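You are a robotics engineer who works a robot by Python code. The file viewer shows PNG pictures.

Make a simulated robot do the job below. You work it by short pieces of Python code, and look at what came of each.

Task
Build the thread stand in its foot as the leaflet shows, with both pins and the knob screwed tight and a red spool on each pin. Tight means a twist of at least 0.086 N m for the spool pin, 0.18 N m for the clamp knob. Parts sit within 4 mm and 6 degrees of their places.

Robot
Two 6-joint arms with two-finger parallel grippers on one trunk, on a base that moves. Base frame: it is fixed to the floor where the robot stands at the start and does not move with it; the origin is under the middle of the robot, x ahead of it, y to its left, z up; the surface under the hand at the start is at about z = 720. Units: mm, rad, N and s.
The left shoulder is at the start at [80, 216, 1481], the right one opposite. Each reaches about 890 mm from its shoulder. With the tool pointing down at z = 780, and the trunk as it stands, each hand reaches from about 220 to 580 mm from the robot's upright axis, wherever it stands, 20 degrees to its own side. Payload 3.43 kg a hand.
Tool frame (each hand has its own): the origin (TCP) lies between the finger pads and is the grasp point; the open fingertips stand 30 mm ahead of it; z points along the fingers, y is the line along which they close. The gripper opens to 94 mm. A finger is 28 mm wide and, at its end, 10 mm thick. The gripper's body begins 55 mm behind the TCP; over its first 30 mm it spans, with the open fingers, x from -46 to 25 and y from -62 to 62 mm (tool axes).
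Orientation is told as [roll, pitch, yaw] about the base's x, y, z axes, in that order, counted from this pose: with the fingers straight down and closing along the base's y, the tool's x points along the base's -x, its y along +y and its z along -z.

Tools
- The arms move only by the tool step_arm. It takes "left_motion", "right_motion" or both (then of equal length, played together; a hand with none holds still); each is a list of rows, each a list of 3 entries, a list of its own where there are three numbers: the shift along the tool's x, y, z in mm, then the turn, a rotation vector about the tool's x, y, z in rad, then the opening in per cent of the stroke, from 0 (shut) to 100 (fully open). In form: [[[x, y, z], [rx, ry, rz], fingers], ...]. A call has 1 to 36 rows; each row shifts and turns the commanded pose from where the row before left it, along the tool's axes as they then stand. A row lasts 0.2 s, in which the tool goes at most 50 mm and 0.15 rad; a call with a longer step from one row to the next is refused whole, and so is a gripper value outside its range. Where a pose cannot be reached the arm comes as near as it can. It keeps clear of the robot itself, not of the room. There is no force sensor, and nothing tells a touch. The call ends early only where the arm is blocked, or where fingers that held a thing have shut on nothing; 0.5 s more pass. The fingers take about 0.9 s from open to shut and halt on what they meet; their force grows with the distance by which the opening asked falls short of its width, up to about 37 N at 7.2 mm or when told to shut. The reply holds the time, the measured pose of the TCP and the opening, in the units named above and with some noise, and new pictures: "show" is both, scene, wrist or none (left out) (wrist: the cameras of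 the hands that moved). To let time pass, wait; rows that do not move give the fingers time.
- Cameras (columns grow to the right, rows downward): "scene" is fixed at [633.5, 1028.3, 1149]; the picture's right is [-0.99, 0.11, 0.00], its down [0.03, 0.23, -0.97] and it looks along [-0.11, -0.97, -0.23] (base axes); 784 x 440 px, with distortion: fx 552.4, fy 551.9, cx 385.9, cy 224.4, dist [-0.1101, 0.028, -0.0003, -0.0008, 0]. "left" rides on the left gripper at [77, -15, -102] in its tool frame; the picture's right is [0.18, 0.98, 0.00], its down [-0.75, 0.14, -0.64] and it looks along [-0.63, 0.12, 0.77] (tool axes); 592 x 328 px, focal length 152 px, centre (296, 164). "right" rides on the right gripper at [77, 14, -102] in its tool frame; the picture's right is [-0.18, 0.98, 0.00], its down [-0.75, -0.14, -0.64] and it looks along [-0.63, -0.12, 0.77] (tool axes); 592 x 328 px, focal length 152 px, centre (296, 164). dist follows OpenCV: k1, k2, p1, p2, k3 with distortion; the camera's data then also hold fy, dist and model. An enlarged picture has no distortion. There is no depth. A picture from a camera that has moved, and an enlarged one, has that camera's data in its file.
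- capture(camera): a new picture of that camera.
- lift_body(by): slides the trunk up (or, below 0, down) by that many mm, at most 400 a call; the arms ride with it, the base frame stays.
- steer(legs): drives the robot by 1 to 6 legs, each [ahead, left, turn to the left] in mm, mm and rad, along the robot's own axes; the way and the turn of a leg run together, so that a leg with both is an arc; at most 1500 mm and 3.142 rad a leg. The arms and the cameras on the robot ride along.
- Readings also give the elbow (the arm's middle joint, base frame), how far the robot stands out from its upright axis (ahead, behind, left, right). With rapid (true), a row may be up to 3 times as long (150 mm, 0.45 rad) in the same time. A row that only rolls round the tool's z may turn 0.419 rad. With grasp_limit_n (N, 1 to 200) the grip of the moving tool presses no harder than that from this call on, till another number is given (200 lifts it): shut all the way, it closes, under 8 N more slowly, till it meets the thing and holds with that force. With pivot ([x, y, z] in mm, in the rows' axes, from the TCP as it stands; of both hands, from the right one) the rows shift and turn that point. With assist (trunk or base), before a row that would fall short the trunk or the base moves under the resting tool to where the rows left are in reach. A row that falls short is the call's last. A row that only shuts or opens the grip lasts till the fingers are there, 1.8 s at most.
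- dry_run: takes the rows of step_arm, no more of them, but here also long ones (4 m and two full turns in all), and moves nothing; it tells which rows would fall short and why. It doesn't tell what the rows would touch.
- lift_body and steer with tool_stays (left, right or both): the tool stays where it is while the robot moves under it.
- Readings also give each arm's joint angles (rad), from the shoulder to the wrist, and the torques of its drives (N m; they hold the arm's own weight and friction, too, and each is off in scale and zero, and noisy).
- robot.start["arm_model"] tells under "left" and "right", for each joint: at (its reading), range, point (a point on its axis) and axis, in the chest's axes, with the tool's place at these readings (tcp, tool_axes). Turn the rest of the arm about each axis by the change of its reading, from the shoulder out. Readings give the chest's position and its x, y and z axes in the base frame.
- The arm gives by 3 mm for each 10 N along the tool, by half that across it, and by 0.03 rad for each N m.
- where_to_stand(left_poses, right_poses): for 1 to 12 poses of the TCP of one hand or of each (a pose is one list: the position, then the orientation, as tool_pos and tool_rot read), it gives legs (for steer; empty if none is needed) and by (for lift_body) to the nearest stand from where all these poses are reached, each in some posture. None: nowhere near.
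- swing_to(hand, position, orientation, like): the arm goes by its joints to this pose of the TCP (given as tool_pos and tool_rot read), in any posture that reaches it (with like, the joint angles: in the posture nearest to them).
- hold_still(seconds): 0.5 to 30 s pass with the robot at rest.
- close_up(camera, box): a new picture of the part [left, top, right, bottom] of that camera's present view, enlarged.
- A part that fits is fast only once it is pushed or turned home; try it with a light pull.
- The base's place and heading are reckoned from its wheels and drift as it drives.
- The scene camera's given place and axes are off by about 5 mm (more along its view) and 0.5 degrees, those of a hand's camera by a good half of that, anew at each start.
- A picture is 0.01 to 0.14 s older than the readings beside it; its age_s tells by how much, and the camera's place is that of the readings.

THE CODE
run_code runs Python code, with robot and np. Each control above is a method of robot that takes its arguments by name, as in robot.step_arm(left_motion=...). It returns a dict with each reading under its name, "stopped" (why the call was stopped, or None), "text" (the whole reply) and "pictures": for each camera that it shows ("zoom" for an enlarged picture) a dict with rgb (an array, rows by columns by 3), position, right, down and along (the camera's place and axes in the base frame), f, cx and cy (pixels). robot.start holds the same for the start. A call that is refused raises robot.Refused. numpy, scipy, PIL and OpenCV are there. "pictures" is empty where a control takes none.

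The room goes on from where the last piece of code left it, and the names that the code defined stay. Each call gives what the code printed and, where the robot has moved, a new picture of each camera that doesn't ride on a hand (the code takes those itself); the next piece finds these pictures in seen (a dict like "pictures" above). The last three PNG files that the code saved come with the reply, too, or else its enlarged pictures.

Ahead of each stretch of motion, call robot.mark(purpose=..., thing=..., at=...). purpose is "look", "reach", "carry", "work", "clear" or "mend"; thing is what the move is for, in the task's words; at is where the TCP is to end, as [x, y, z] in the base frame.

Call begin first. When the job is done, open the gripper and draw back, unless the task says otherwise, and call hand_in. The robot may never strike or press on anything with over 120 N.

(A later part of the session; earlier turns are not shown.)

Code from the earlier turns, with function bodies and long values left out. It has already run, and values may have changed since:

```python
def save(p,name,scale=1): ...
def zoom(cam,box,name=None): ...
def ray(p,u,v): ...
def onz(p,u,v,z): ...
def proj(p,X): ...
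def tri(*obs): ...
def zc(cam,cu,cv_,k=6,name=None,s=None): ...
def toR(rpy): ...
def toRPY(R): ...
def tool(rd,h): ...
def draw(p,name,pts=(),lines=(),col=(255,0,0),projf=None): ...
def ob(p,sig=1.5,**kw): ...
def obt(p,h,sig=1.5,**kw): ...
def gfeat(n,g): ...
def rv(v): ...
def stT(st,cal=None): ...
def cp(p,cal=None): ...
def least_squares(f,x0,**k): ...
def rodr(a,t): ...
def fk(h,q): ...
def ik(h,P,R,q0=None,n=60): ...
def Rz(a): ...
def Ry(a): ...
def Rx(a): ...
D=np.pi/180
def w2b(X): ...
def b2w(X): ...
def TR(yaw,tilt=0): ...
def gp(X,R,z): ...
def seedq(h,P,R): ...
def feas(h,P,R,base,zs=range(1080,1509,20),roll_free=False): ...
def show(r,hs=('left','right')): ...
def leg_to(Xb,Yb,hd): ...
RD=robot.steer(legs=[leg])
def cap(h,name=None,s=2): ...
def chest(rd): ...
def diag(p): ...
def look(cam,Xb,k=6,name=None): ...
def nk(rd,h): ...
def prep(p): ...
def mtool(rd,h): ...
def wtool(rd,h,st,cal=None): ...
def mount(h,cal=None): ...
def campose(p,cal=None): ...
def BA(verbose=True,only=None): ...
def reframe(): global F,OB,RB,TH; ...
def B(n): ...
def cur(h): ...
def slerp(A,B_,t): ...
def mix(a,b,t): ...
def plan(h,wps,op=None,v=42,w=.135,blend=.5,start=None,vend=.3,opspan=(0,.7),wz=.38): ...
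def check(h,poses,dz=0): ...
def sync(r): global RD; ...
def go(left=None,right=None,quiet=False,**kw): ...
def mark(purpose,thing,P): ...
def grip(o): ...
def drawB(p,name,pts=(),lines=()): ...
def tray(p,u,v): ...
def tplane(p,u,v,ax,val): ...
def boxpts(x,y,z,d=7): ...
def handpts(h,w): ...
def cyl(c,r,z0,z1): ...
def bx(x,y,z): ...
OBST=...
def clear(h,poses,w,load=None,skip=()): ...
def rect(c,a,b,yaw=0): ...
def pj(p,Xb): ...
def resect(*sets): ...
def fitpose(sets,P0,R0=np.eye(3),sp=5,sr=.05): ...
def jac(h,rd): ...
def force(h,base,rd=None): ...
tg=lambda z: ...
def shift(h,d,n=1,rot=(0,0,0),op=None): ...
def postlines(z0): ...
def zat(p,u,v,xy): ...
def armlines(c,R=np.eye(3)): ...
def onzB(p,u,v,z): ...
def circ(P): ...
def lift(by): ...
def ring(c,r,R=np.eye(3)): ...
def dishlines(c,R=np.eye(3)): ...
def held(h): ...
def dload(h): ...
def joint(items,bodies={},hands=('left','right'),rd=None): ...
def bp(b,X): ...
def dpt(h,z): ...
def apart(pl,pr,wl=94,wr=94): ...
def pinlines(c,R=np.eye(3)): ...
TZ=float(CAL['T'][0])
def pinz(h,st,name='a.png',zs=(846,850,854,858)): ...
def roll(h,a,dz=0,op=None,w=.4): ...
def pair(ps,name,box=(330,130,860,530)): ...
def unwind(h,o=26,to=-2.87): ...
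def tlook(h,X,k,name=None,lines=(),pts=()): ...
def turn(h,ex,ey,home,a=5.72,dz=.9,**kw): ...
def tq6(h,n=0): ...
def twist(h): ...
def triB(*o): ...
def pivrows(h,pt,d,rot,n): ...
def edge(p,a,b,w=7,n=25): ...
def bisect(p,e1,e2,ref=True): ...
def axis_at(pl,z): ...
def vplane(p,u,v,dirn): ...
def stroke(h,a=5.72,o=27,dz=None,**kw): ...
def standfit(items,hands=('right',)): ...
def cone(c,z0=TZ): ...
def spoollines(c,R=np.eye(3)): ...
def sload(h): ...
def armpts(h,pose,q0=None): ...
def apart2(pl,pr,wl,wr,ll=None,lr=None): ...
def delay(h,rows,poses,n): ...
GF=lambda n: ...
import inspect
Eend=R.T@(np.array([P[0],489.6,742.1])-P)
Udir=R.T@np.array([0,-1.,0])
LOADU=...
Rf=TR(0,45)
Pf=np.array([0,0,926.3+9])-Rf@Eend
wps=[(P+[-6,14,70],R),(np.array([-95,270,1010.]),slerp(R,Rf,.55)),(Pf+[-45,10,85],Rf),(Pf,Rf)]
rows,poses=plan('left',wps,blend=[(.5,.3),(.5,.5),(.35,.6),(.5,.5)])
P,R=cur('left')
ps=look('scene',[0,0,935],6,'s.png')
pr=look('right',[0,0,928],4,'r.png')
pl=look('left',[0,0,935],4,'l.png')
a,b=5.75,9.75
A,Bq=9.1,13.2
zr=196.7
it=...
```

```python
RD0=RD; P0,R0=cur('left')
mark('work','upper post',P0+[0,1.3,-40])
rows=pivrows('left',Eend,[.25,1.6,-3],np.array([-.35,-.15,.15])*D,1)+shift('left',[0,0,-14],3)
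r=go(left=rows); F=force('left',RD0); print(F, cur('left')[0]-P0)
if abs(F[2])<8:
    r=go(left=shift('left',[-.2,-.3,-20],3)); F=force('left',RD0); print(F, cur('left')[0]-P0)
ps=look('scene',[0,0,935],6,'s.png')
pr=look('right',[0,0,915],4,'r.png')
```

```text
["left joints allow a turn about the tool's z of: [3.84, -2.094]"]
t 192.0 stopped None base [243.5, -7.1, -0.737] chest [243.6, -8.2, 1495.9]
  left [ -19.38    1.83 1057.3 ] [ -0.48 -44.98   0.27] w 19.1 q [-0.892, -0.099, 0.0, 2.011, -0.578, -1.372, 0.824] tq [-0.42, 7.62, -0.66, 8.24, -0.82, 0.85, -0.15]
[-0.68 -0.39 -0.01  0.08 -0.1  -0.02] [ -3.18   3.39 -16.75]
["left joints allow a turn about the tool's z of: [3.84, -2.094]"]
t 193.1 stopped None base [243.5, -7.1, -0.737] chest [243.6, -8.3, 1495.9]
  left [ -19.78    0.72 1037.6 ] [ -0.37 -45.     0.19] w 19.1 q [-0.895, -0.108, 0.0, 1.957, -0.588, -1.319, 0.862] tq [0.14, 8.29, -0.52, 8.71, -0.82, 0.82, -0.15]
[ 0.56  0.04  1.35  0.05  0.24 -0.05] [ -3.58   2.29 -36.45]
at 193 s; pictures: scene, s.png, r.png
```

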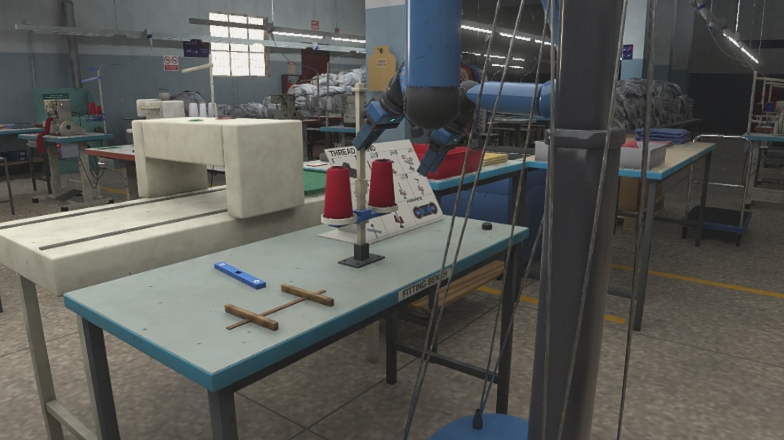

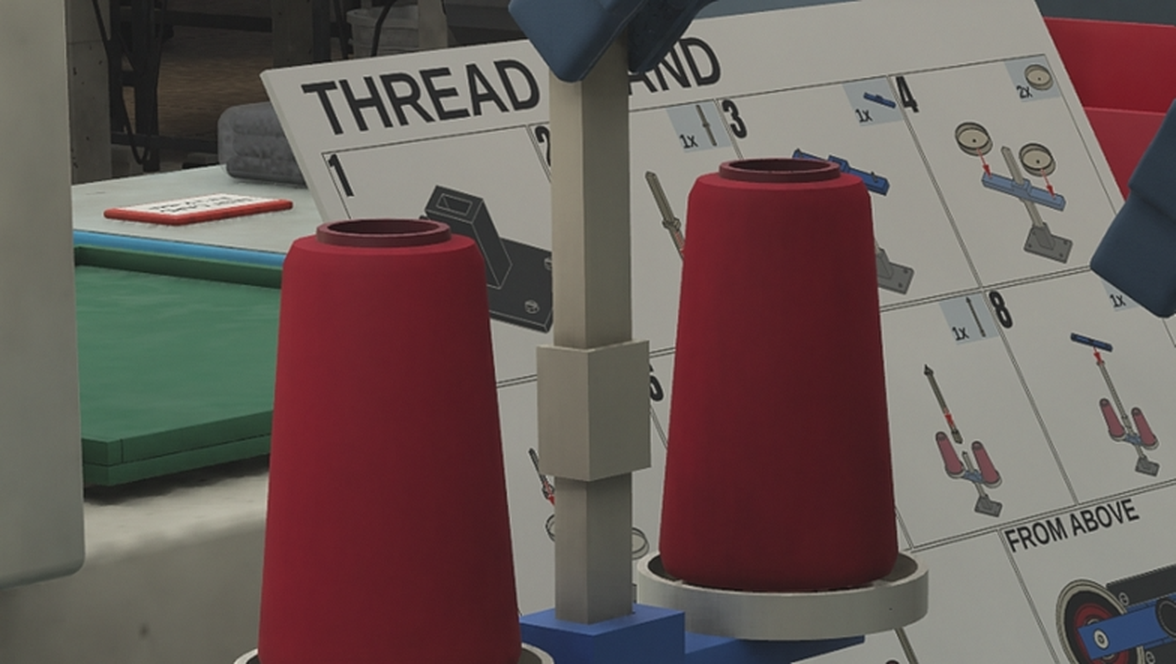

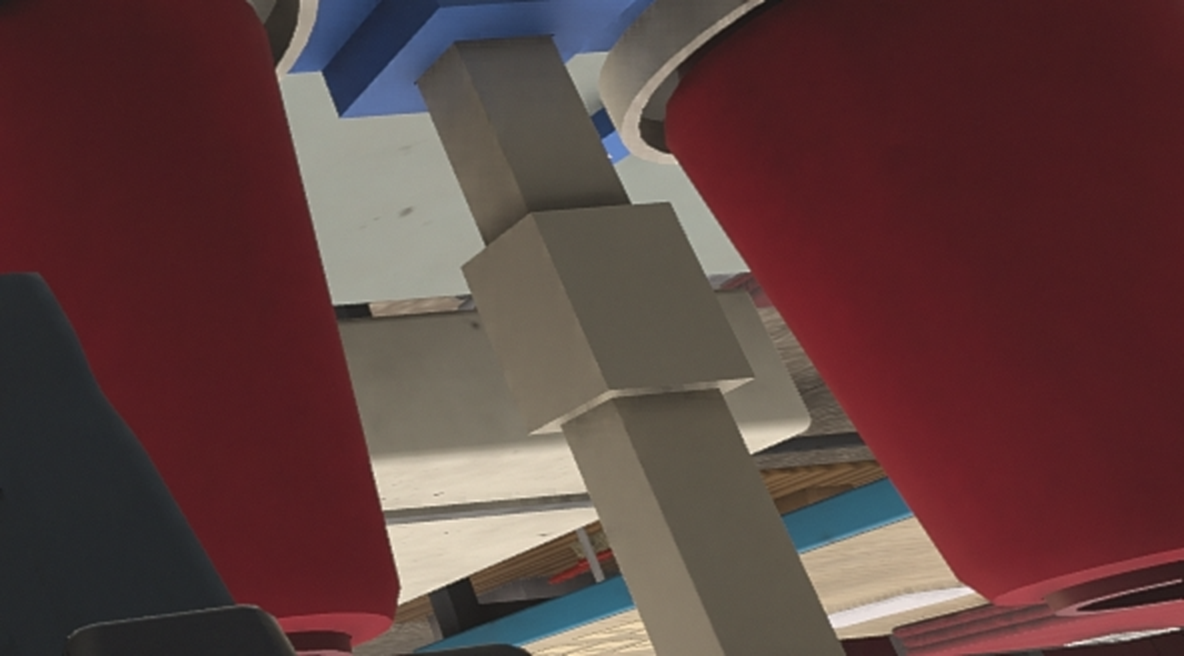

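```python
r=go(left=shift('left',[2.3,-.6,-7],3)); F=force('left',RD0); print(F, cur('left')[0]-P0)
ps=look('scene',[0,0,935],6,'s.png')
ps2=look('scene',[0,0,1120],6,'s2.png')
pr=look('right',[0,0,915],4,'r.png')
```

```text
["left joints allow a turn about the tool's z of: [3.84, -2.094]"]
t 193.9 stopped None base [243.5, -7.1, -0.737] chest [243.0, -6.3, 1496.0]
  left [ -17.93   -1.04 1036.32] [ -0.37 -45.34   0.12] w 19.1 q [-0.89, -0.105, 0.0, 1.944, -0.592, -1.309, 0.864] tq [-0.04, 4.12, -0.53, 4.49, 0.03, 0.04, 0.07]
[ 0.26 -0.33 -9.51 -0.04 -0.17  0.17] [ -1.73   0.53 -37.73]
at 194 s; pictures: scene, s.png, s2.png, r.png
```

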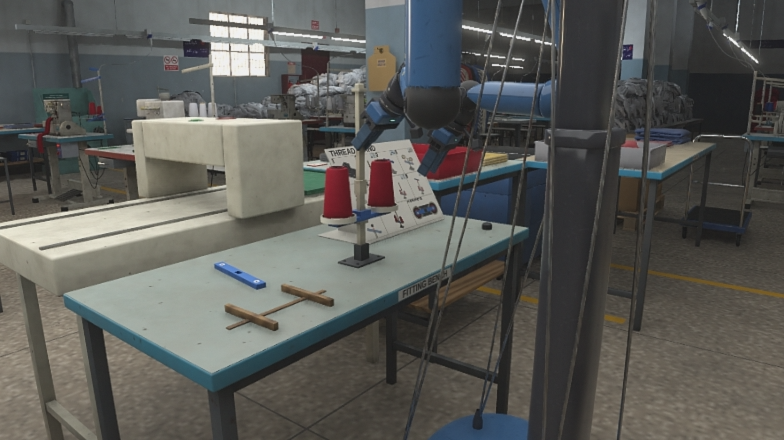

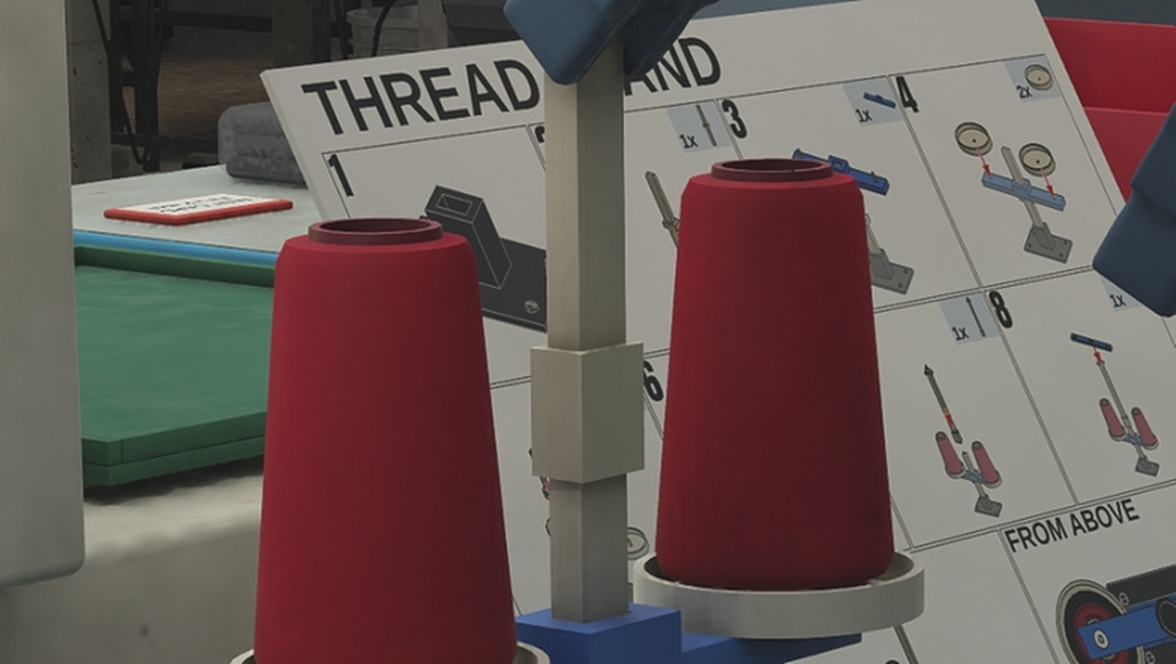

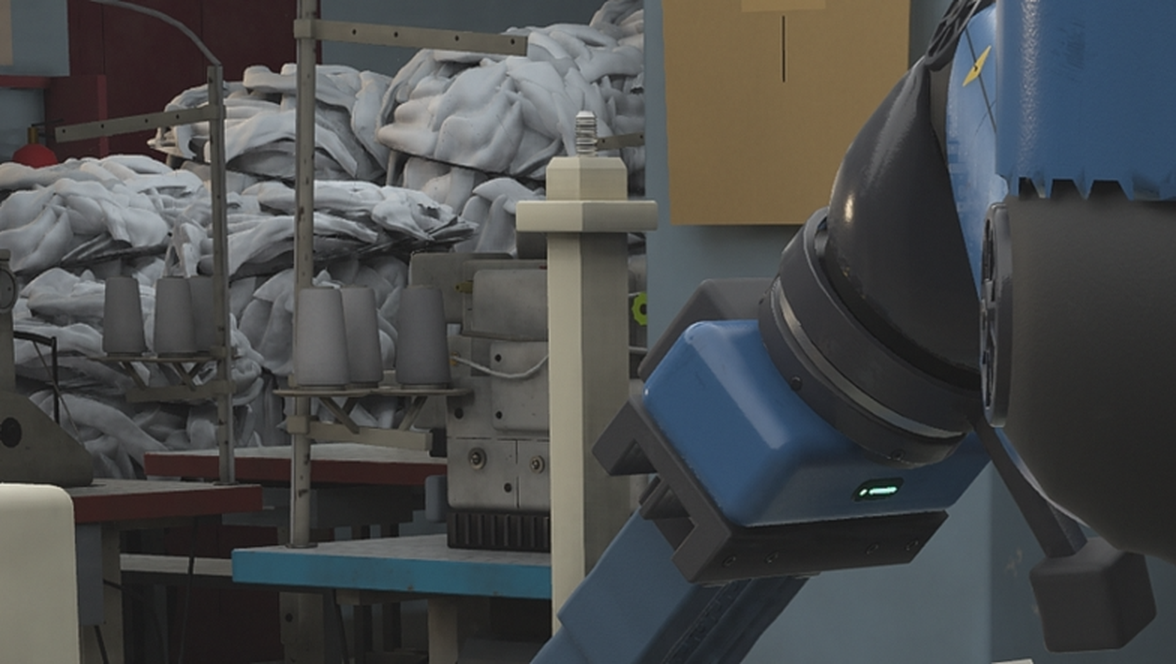

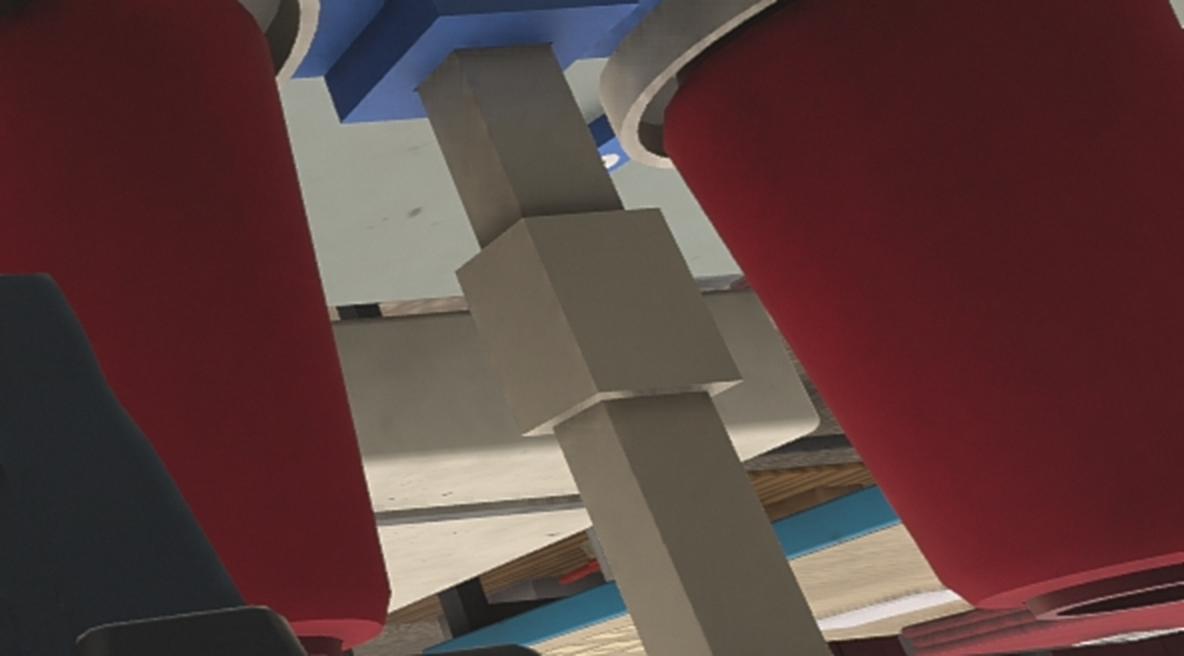

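```python
for u,v in((586.5,231),(586.5,201),(586.5,168),(586.5,157),(586,111)): print(zat(ps2,u,v,[0,0]))
gc=(B('gE1')+B('gE2'))/2; gd=B('gE2')-B('gE1'); gd[2]=0; gd/=np.linalg.norm(gd); gy=np.arctan2(gd[1],gd[0])/D; print(gc,gy)
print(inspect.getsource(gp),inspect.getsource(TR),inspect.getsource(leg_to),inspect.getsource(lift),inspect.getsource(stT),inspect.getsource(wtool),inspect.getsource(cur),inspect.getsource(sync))
b1=[-440,22,1.8];b2=[-670,22,1.8]
for yw,t in((0,0),(0,20),(0,30),(0,45),(180,0),(180,-20),(180,-30),(180,-45)):
    R=TR(gy+yw,t);X=gc-40*gd;X[2]=728;Pp=gp(X,R,17)
    R2=TR(-90+yw,t);P2=gp(np.array([0,40,1158.]),R2,17)
    print(yw,t,'pick',feas('left',Pp,R,b1),'| place',feas('left',P2,R2,b1,[1460,1480,1496,1508]),feas('left',P2+[0,0,40],R2,b1,[1460,1480,1496,1508]),'| far',feas('left',P2,R2,b2,[1460,1480,1496,1508]),feas('left',P2+[0,0,40],R2,b2,[1460,1480,1496,1508]))
```

```text
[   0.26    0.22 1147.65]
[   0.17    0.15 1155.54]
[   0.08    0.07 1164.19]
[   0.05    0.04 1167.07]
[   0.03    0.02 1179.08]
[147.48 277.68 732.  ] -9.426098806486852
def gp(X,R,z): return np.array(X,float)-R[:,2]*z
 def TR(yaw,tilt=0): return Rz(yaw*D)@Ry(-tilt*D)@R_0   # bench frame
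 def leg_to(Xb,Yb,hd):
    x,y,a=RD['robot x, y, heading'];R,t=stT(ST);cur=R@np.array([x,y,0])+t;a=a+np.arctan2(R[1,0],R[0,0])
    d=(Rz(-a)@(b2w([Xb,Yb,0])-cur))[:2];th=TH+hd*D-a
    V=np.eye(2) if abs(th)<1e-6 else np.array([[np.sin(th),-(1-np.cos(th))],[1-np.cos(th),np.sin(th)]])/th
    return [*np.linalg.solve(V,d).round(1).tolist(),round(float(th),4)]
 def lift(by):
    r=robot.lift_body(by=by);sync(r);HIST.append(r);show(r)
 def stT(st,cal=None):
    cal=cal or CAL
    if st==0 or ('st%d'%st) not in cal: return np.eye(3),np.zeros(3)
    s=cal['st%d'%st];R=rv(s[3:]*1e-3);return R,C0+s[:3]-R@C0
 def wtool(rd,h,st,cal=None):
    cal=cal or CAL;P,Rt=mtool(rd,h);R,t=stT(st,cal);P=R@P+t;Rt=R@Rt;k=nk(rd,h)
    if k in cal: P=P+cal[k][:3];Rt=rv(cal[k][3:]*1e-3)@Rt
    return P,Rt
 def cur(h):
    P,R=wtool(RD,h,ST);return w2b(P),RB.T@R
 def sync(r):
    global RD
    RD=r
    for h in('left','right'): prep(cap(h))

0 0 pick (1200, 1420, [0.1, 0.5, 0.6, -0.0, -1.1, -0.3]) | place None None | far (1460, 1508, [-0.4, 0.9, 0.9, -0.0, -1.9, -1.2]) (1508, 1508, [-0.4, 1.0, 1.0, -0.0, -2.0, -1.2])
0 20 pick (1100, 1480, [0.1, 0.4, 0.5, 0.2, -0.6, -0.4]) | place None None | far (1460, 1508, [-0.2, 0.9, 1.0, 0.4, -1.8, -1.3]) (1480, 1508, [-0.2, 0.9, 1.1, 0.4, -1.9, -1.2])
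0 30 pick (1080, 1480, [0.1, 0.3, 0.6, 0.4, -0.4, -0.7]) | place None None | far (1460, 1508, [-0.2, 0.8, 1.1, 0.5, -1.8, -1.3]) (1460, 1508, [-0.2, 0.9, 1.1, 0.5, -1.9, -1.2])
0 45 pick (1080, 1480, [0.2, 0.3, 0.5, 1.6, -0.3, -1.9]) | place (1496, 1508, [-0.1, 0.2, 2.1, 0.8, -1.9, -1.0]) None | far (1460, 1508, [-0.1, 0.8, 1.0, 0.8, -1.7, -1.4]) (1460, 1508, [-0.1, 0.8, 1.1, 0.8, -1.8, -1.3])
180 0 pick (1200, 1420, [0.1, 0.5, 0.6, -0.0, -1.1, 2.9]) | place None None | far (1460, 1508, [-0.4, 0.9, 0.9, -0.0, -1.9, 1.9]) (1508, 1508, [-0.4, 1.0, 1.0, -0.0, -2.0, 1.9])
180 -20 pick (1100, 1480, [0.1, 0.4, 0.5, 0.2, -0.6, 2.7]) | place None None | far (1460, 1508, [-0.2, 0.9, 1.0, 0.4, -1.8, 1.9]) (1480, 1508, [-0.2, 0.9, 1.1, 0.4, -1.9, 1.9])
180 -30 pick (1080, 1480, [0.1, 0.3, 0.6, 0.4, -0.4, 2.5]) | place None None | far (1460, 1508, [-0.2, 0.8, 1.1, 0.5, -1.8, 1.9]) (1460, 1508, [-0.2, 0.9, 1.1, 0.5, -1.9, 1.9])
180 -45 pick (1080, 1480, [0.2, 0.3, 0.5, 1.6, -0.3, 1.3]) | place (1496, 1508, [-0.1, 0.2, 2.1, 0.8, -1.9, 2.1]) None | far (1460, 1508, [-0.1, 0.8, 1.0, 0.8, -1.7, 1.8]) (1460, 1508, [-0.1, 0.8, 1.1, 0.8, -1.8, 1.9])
at 194 s; pictures: none, as the robot has not moved
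```

```python
r=go(left=shift('left',[.9,0,-5],2)); F=force('left',RD0); print(F, cur('left')[0]-P0)
psb=look('scene',[0,0,935],6); ps2b=look('scene',[0,0,1120],6)
pair([ps,psb],'s.png',(430,0,750,664))
pair([ps2,ps2b],'s2.png',(430,0,750,664))
pr=look('right',[0,0,915],4,'r.png')
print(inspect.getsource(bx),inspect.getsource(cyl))
```

```text
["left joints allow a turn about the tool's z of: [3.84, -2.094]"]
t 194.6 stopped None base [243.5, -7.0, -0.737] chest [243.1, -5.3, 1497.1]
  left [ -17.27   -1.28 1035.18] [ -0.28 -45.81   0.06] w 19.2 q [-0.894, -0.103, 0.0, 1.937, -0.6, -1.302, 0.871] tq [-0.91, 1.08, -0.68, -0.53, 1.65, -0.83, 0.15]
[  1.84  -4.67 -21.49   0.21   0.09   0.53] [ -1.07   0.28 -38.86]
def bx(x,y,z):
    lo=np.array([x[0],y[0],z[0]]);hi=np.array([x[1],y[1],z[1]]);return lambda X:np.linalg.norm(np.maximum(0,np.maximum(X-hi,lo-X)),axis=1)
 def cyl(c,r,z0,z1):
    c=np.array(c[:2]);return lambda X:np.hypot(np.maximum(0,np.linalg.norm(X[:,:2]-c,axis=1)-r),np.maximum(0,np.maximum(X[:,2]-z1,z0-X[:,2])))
at 195 s; pictures: scene, s.png, s2.png, r.png
```

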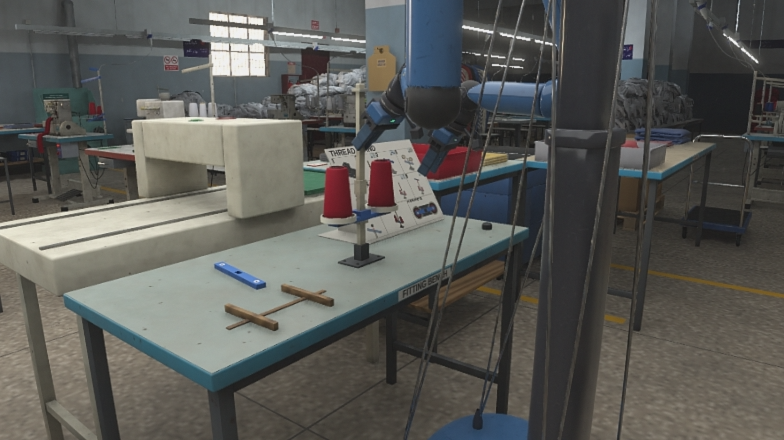

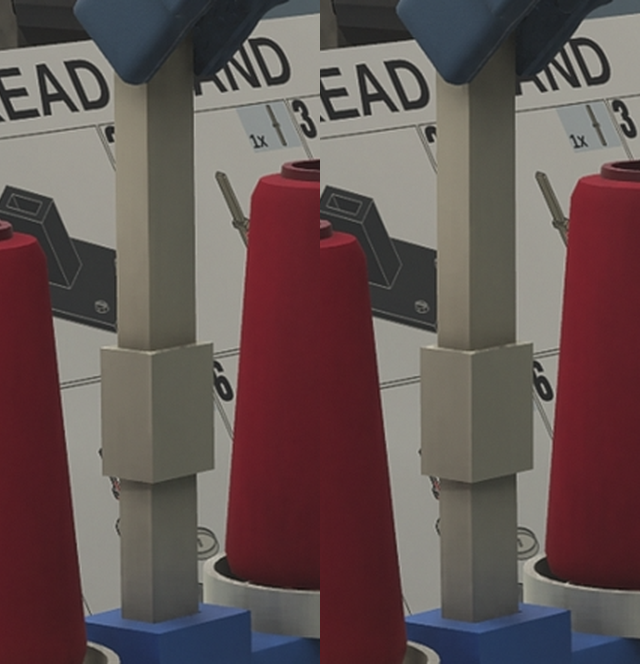

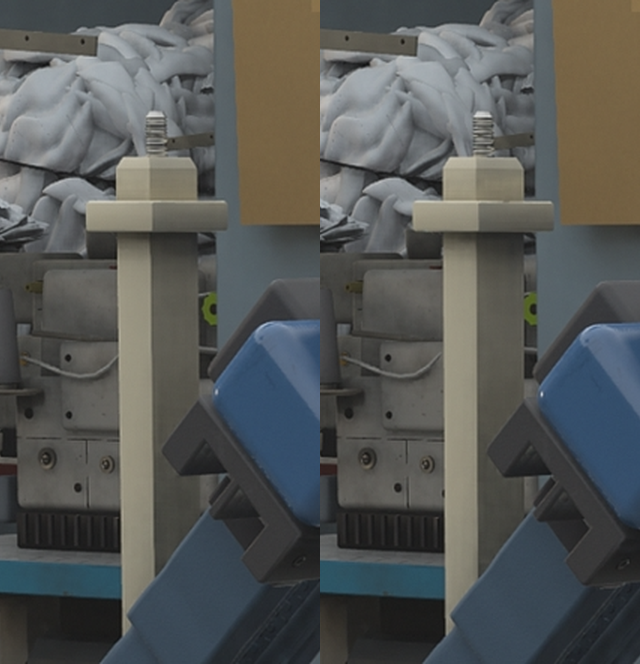

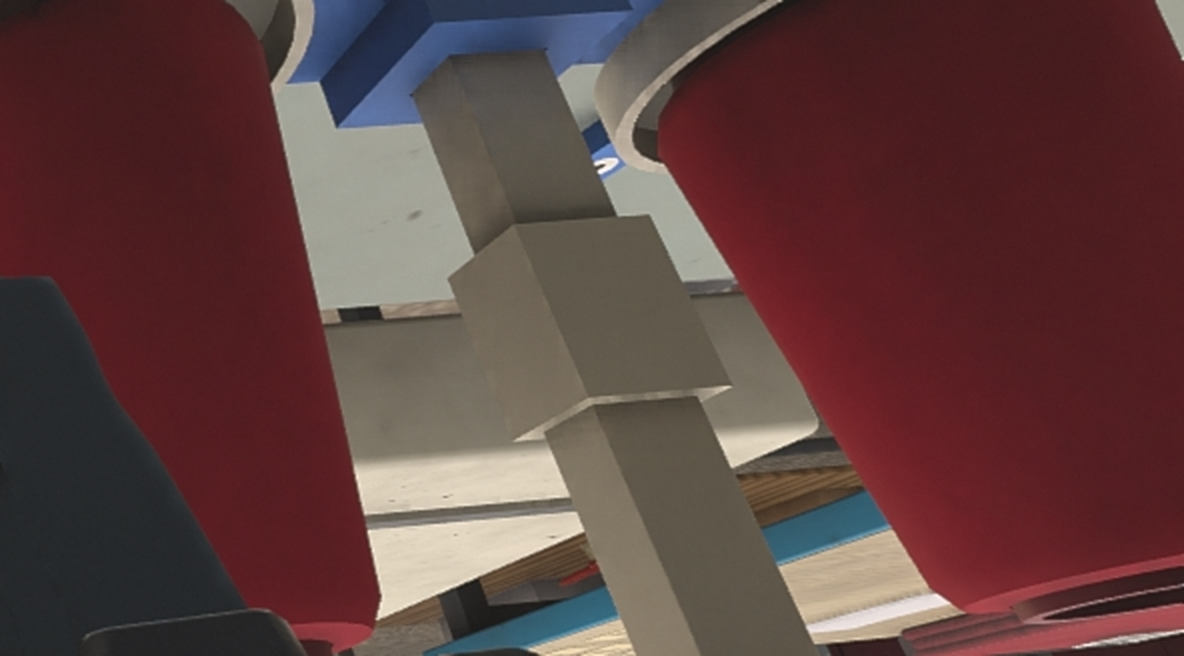

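```python
mark('clear','upper post',cur('left')[0])
r=go(left=shift('left',[-1.2,0,8.5],2)+grip(50))
OBST['upper']=bx((-7,7),(-11,11),(896,1180)); OBST['ucol']=bx((-12,12),(-16,16),(1147,1156))
psb=look('scene',[0,0,935],6); ps2b=look('scene',[0,0,1120],6)
pair([ps,psb,ps2,ps2b],'s.png',(450,0,730,664))
P,R=cur('left')
Rg=TR(gy+180,-15); Xg=gc-31*gd; Xg[2]=730; Pg=gp(Xg,Rg,25); print(Pg, 'lowest',(handpts('left',50)@Rg.T+Pg)[:,2].min())
Rm=R@rv([0,0,-.35])
Rm2=TR(-5,28)@rv([0,0,-1.75])
Ph=Pg+[0,0,100]
rowsL,posesL=plan('left',[(P+[-62,8,22],R),(np.array([-70,110,1060.]),Rm),(np.array([0,270,990.]),Rm2),(Ph,Rg)],op=52,w=.145)
check('left',posesL); clear('left',posesL,47)
Kc=np.array([-97.5,-501,731]); Rk=TR(60,0); Pk=np.r_[Kc[:2],TZ+29.7+3.5]
P2,R2=cur('right')
rowsR,posesR=plan('right',[(np.array([-110,-420,950.]),slerp(R2,Rk,.7)),(Pk+[0,0,100],Rk)],op=60)
check('right',posesR); clear('right',posesR,56); apart2(posesL,posesR,47,56)
print(robot.dry_run(left_motion=rowsL)['text'],robot.dry_run(right_motion=rowsR)['text'])
```

```text
["left joints allow a turn about the tool's z of: [3.84, -2.094]"]
t 195.7 stopped None base [243.5, -7.2, -0.737] chest [244.1, -8.4, 1496.1]
  left [ -17.12    0.65 1034.42] [ -0.59 -45.36   0.32] w 47.4 q [-0.89, -0.11, 0.0, 1.944, -0.592, -1.3, 0.869] tq [0.22, 6.81, -0.45, 7.68, -0.71, 0.55, -0.04]
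[110.52 283.81 754.15] lowest 721.5469042371193
left 25 rows; margins [0.88 0.74 0.31 2.23 0.62 0.17] err 0.2 q end [ 0.1   0.25  1.12  0.08 -1.11  2.83]
clearance {'spL': (45.9, 0), 'spR': (47.7, 0), 'upper': (8.6, 1), 'ucol': (39.9, 0)}
right 11 rows; margins [0.97 0.63 0.44 2.57 0.36 1.08] err 0.1 q end [ 0.9   0.16  1.25  0.   -1.41 -1.92]
clearance {'spR': (66.3, 0)}
apart [102, 117, 150, 177, 196, 215, 232, 256, 284, 314, 344, 371, 388, 398, 398, 397, 395, 394, 393, 393, 394, 395, 398, 401, 404, 406] forearms {}
every row is in reach right hand would fall short: row 2, 3, 4, 5, 6, 7, 8, 9, 10, 11 (row 2: the arm would meet the robot's body; short by 8.0 mm and 0.017 rad; another posture of the arm reaches the last pose; with assist the robot looks for a place from which the rows are in reach)
at 196 s; pictures: scene, s.png
```

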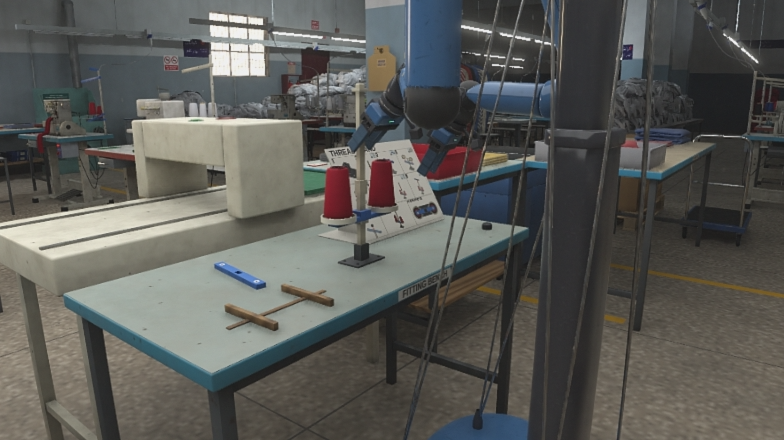

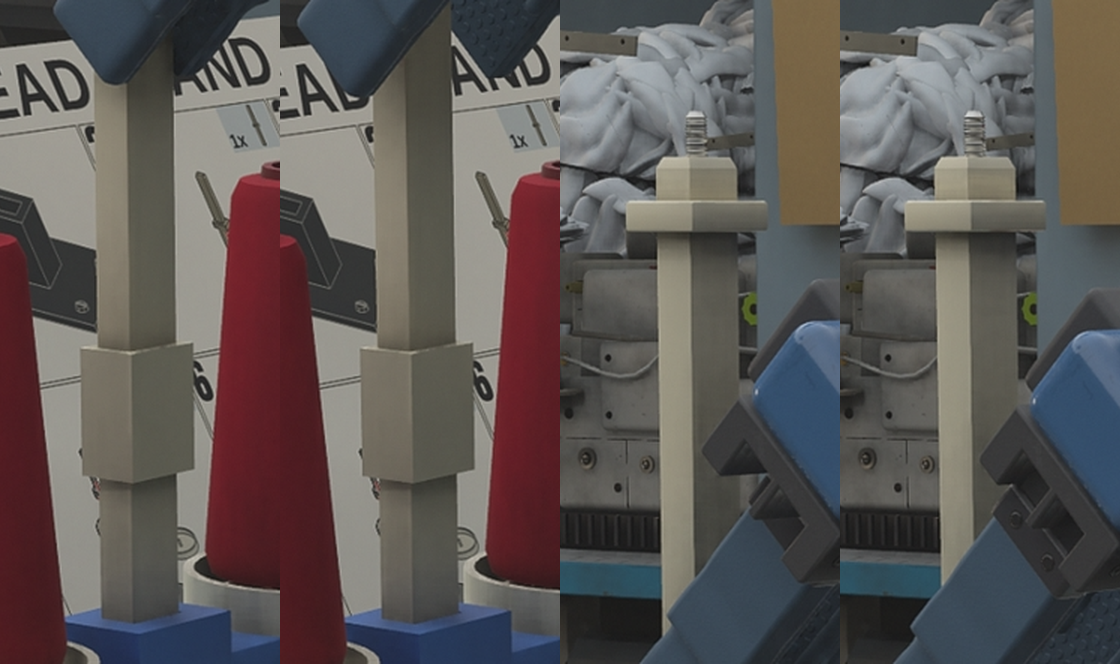

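```python
show(RD)
for wp,f,yk in(([-70,-330,960.],.7,60),([-60,-330,950.],.8,40),([-70,-300,940.],.8,20),([-70,-300,940.],.8,0)):
    Rk=TR(yk,0)
    rowsR,posesR=plan('right',[(np.array(wp),slerp(R2,Rk,f)),(Pk+[0,0,100],Rk)],op=60)
    check('right',posesR); clear('right',posesR,56)
    print(robot.dry_run(right_motion=rowsR)['text'])
    print(feas('right',Pk,Rk,b1))
```

```text
t 195.7 stopped None base [243.5, -7.2, -0.737] chest [244.1, -8.4, 1496.1]
  left [ -17.12    0.65 1034.42] [ -0.59 -45.36   0.32] w 47.4 q [-0.89, -0.11, 0.0, 1.944, -0.592, -1.3, 0.869] tq [0.22, 6.81, -0.45, 7.68, -0.71, 0.55, -0.04]
  right [ -83.74 -190.93  960.87] [  0.01 -30.11  10.26] w 51.7 q [0.131, -0.518, 0.0, 2.128, 0.159, -1.108, -0.321] tq [0.2, 0.12, 0.07, 10.25, 0.12, 0.48, -0.07]
right 12 rows; margins [0.97 0.63 0.44 2.62 0.37 1.08] err 0.1 q end [ 0.9   0.16  1.25  0.   -1.41 -1.92]
clearance {'spR': (64.5, 0)}
every row is in reach
(1220, 1500, [0.9, 0.4, 0.5, -0.0, -0.9, -1.9])
right 11 rows; margins [0.97 0.63 0.44 2.66 0.38 1.43] err 0.1 q end [ 0.9   0.16  1.25  0.   -1.41 -1.57]
clearance {'spR': (64.7, 0)}
every row is in reach
(1220, 1500, [0.9, 0.4, 0.5, -0.0, -0.9, -1.6])
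right 11 rows; margins [0.97 0.63 0.44 2.69 0.42 1.78] err 0.1 q end [ 0.9   0.16  1.25  0.   -1.41 -1.23]
clearance {'spR': (64.7, 0)}
every row is in reach
(1220, 1500, [0.9, 0.4, 0.5, -0.0, -0.9, -1.2])
right 11 rows; margins [0.97 0.63 0.44 2.7  0.43 2.13] err 0.0 q end [ 0.9   0.16  1.25  0.   -1.41 -0.88]
clearance {'spR': (64.5, 0)}
every row is in reach
(1220, 1500, [0.9, 0.4, 0.5, -0.0, -0.9, -0.9])
at 196 s; pictures: scene
```

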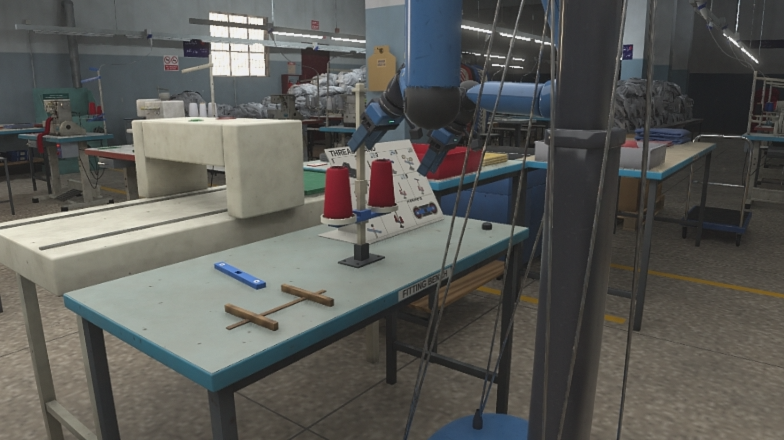

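```python
Rk=TR(60,0)
rowsR,posesR=plan('right',[(np.array([-70,-330,960.]),slerp(R2,Rk,.7)),(Pk+[0,0,100],Rk)],op=60,v=25,w=.08)
print(len(rowsR),robot.dry_run(right_motion=rowsR)['text'])
mark('reach','guide arm and clamp knob',Pg)
r=go(left=rowsL,right=rowsR)
if not r['stopped']: lift(-55)
pl=cap('left','l.png'); pr=look('right',Kc,3,'r.png'); ps=look('scene',Kc+[0,0,20],6,'s.png')
```

```text
18 every row is in reach
["left joints allow a turn about the tool's z of: [5.76, -0.175]", "right joints allow a turn about the tool's z of: [4.887, -1.047]"]
t 201.5 stopped None base [243.5, -7.1, -0.737] chest [244.1, -8.3, 1496.2]
  left [109.41 284.66 852.89] [ -0.01  14.65 170.82] w 47.4 q [0.096, 0.248, 0.0, 1.117, 0.079, -1.119, 2.836] tq [0.72, 13.77, -0.53, 7.08, -0.11, 0.37, -0.06]
  right [-100.22 -500.01  854.1 ] [ 0.16 -0.02 59.59] w 54.9 q [0.904, 0.159, 0.0, 1.26, 0.0, -1.422, -1.922] tq [0.13, 9.62, 0.15, 9.35, 0.0, 0.08, -0.09]
t 202.7 stopped None base [243.5, -7.1, -0.737] chest [242.9, -8.0, 1441.6]
  left [109.98 283.48 799.57] [ -0.02  14.7  170.81] w 47.4 q [0.096, 0.248, 0.0, 1.117, 0.079, -1.119, 2.836] tq [-0.35, 13.34, -0.53, 7.13, 0.04, 0.36, -0.13]
  right [-100.92 -500.29  799.76] [ 0.11 -0.05 59.62] w 54.9 q [0.904, 0.159, 0.0, 1.26, 0.0, -1.421, -1.92] tq [0.04, 9.64, -0.06, 8.99, 0.04, 0.1, -0.06]
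at 203 s; pictures: scene, l.png, r.png, s.png
```

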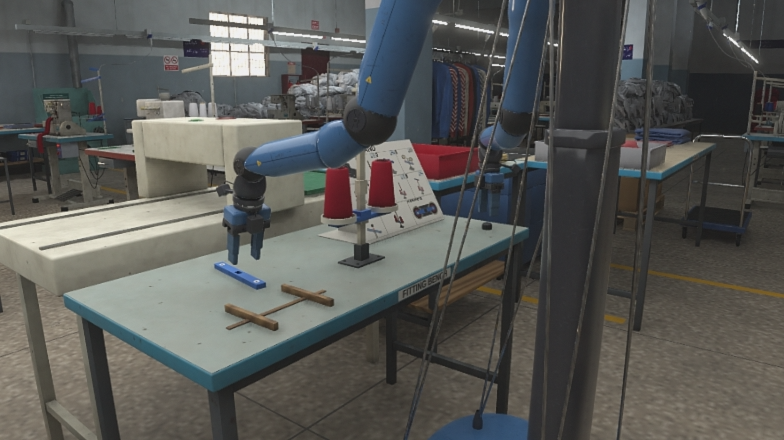

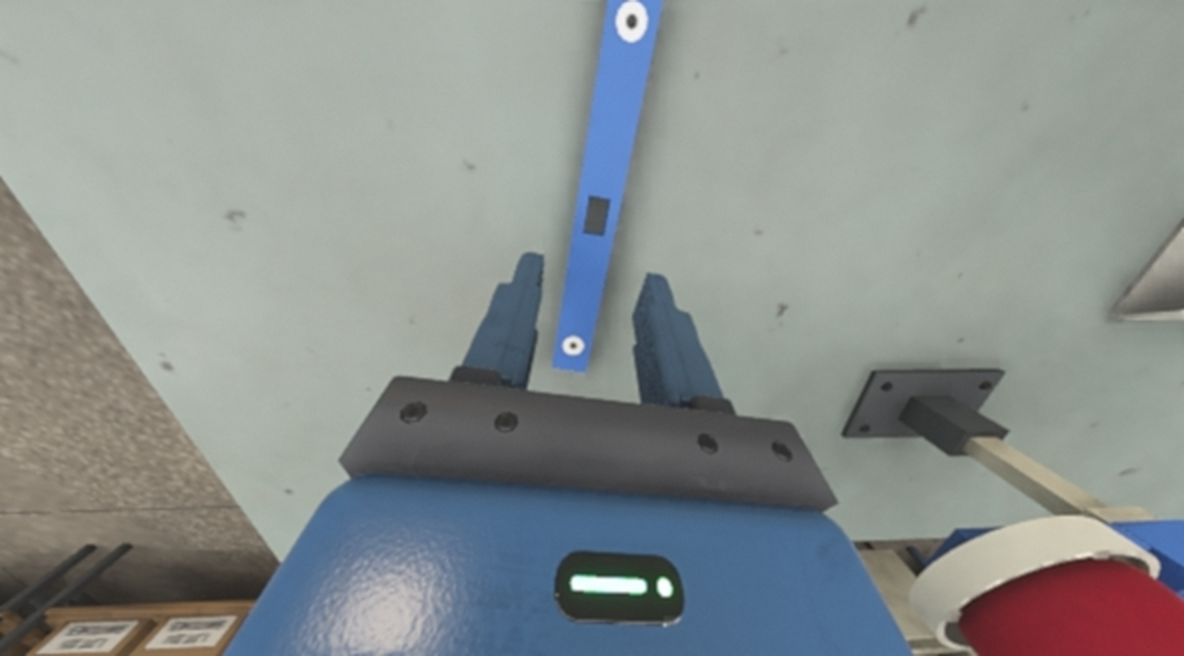

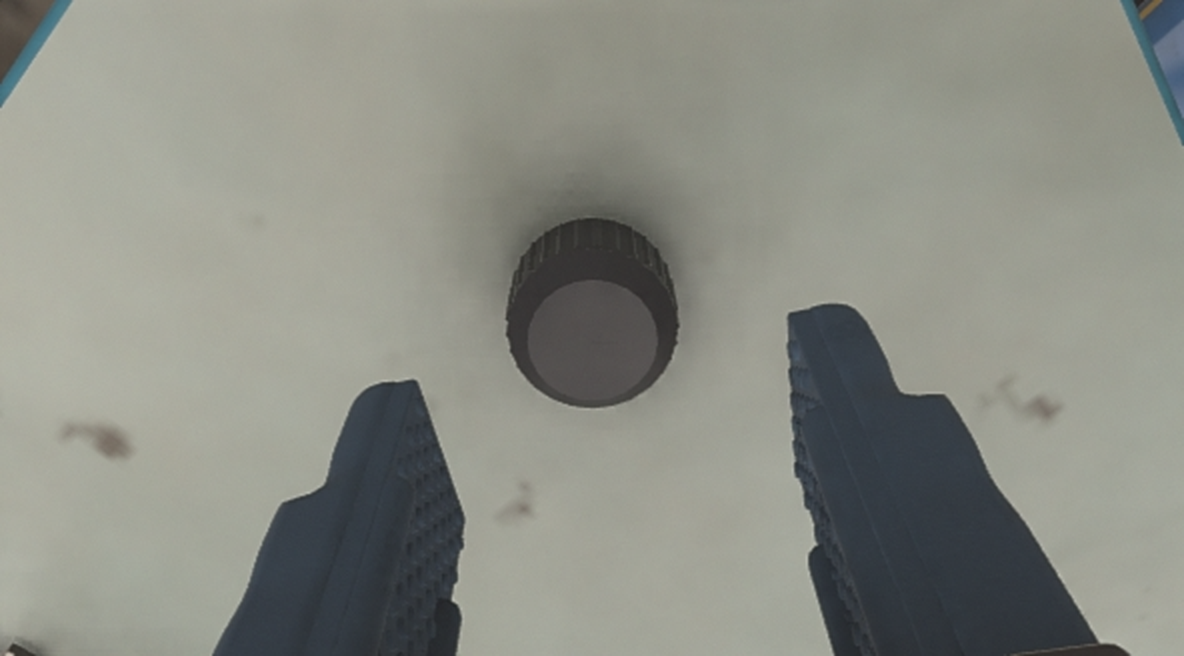

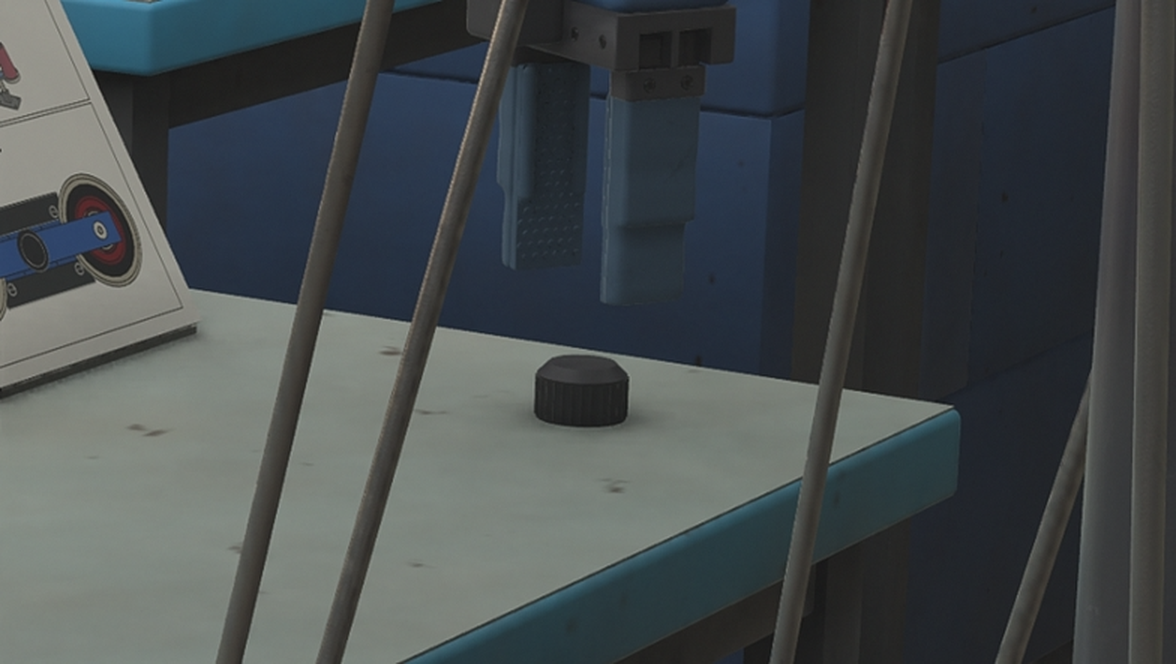

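```python
for n,u,v,z in(('E2',631.5,21,732.3),('E1',573,345.5,732.3),('h',589,196,732),('h',610,198,732),('h',604,236,732),('h',584,233,732)): print(n,onzB(pl,u,v,z))
print(B('gE1'),B('gE2'))
def circfit(P):
    P=np.array(P)[:,:2];A=np.c_[2*P,np.ones(len(P))];s=np.linalg.lstsq(A,(P**2).sum(1),rcond=None)[0];return s[:2],np.sqrt(s[2]+s[:2]@s[:2])
for h in(19,20,21):
    print(h,circfit([onzB(pr,u,v,TZ+h) for u,v in((528,341),(658,341),(593,279.5),(593,401))]),circfit([onzB(pr,u,v,TZ+h-4) for u,v in((507,328),(678,328),(593,249),(593,407))]))
print(onzB(pr,593,218,TZ))
print(triB((pr,593,342,),(ps,582,361)))
P,R=cur('right')
drawB(ps,'s.png',[P+R@np.array([x,y,29.7]) for x in(-14,14) for y in(-27.5,27.5)],[])
```

```text
E2 [231.49 264.43 732.3 ]
E1 [ 63.91 292.19 732.3 ]
h [158.1  282.64 732.  ]
h [157.29 270.89 732.  ]
h [136.71 273.5  732.  ]
h [138.25 285.25 732.  ]
[ 63.64 291.6  732.01] [231.33 263.76 731.98]
19 (array([ -98.18, -501.54]), np.float64(12.111495520341272)) (array([ -98.26, -501.73]), np.float64(16.036885993287253))
20 (array([ -98.5 , -501.91]), np.float64(12.034523967828397)) (array([ -98.56, -502.08]), np.float64(15.937494249085717))
21 (array([ -98.81, -502.28]), np.float64(11.957552415351875)) (array([ -98.87, -502.44]), np.float64(15.838102504873321))
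[-109.11 -513.87  720.27]
[ -97.94 -501.71  740.2 ] [0.68, 0.68]
[ -97.94 -501.71  740.2 ]
at 203 s; pictures: s.png
```

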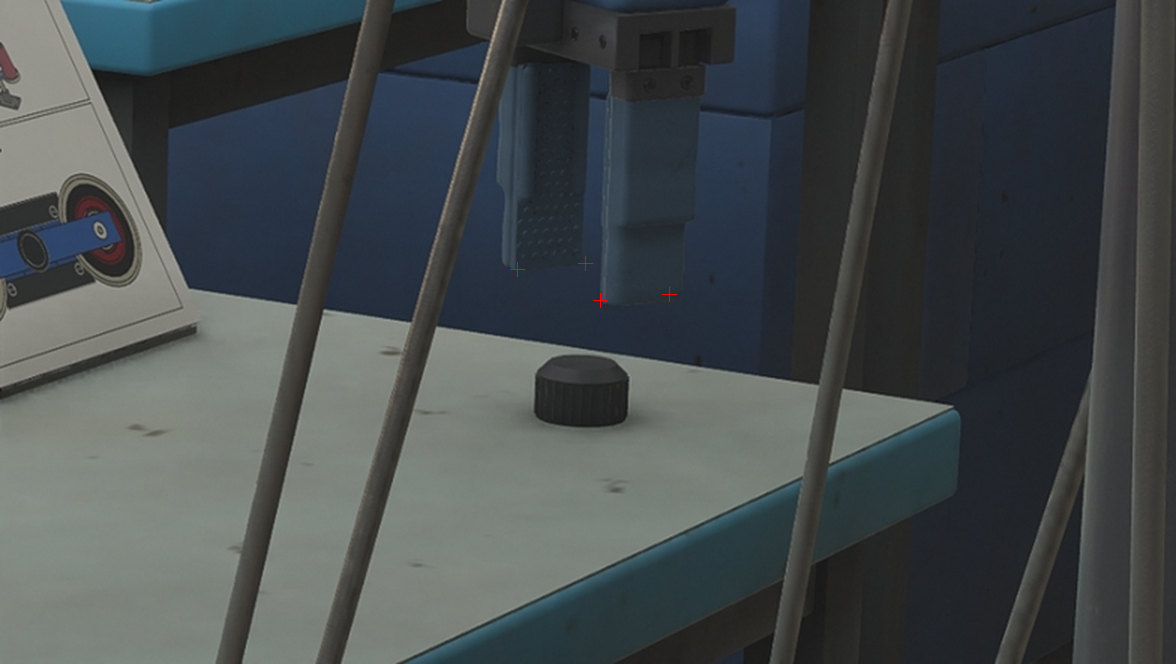

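```python
Pg2=Pg+[.25,.6,.5]; Pk2=np.array([-98.2,-501.7,753.0])
rowsL,posesL=plan('left',[(Pg2,Rg)],op=42,v=25); rowsR,posesR=plan('right',[(Pk2,Rk)],op=48,v=25)
check('left',posesL);check('right',posesR);apart2(posesL,posesR,40,45)
r=go(left=rowsL,right=rowsR)
def tring(r,z,c=(0,0)): return [np.array([c[0]+r*np.cos(t),c[1]+r*np.sin(t),z]) for t in np.linspace(0,2*np.pi,49)]
pl=tlook('left',[10,0,25],2,'l.png')
pr=tlook('right',[0,0,22],4,'r.png')
ps=look('scene',[120,280,730],6,'s.png')
```

```text
left 4 rows; margins [1.77 1.4  0.81 2.77 0.89 0.17] err 0.0 q end [ 0.1   0.32  0.85  0.09 -0.92  2.81]
right 4 rows; margins [0.96 1.31 0.98 2.86 0.59 1.08] err 0.2 q end [ 0.9   0.22  1.02 -0.   -1.24 -1.92]
apart [405, 408, 415, 422, 426] forearms {}
["left joints allow a turn about the tool's z of: [5.76, -0.175]", "right joints allow a turn about the tool's z of: [4.887, -1.047]"]
t 204.0 stopped None base [243.5, -7.1, -0.737] chest [242.9, -8.1, 1441.6]
  left [111.19 283.25 753.48] [  0.01  14.97 170.34] w 39.5 q [0.098, 0.321, 0.0, 0.853, 0.093, -0.925, 2.806] tq [-0.47, 13.7, -0.88, 6.66, -0.08, 0.34, -0.03]
  right [ -97.47 -501.67  752.09] [-0.26  0.08 60.15] w 44.8 q [0.901, 0.216, 0.0, 1.026, 0.0, -1.237, -1.925] tq [0.18, 10.06, 0.12, 8.7, 0.0, 0.04, -0.05]
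at 204 s; pictures: scene, l.png, r.png, s.png
```

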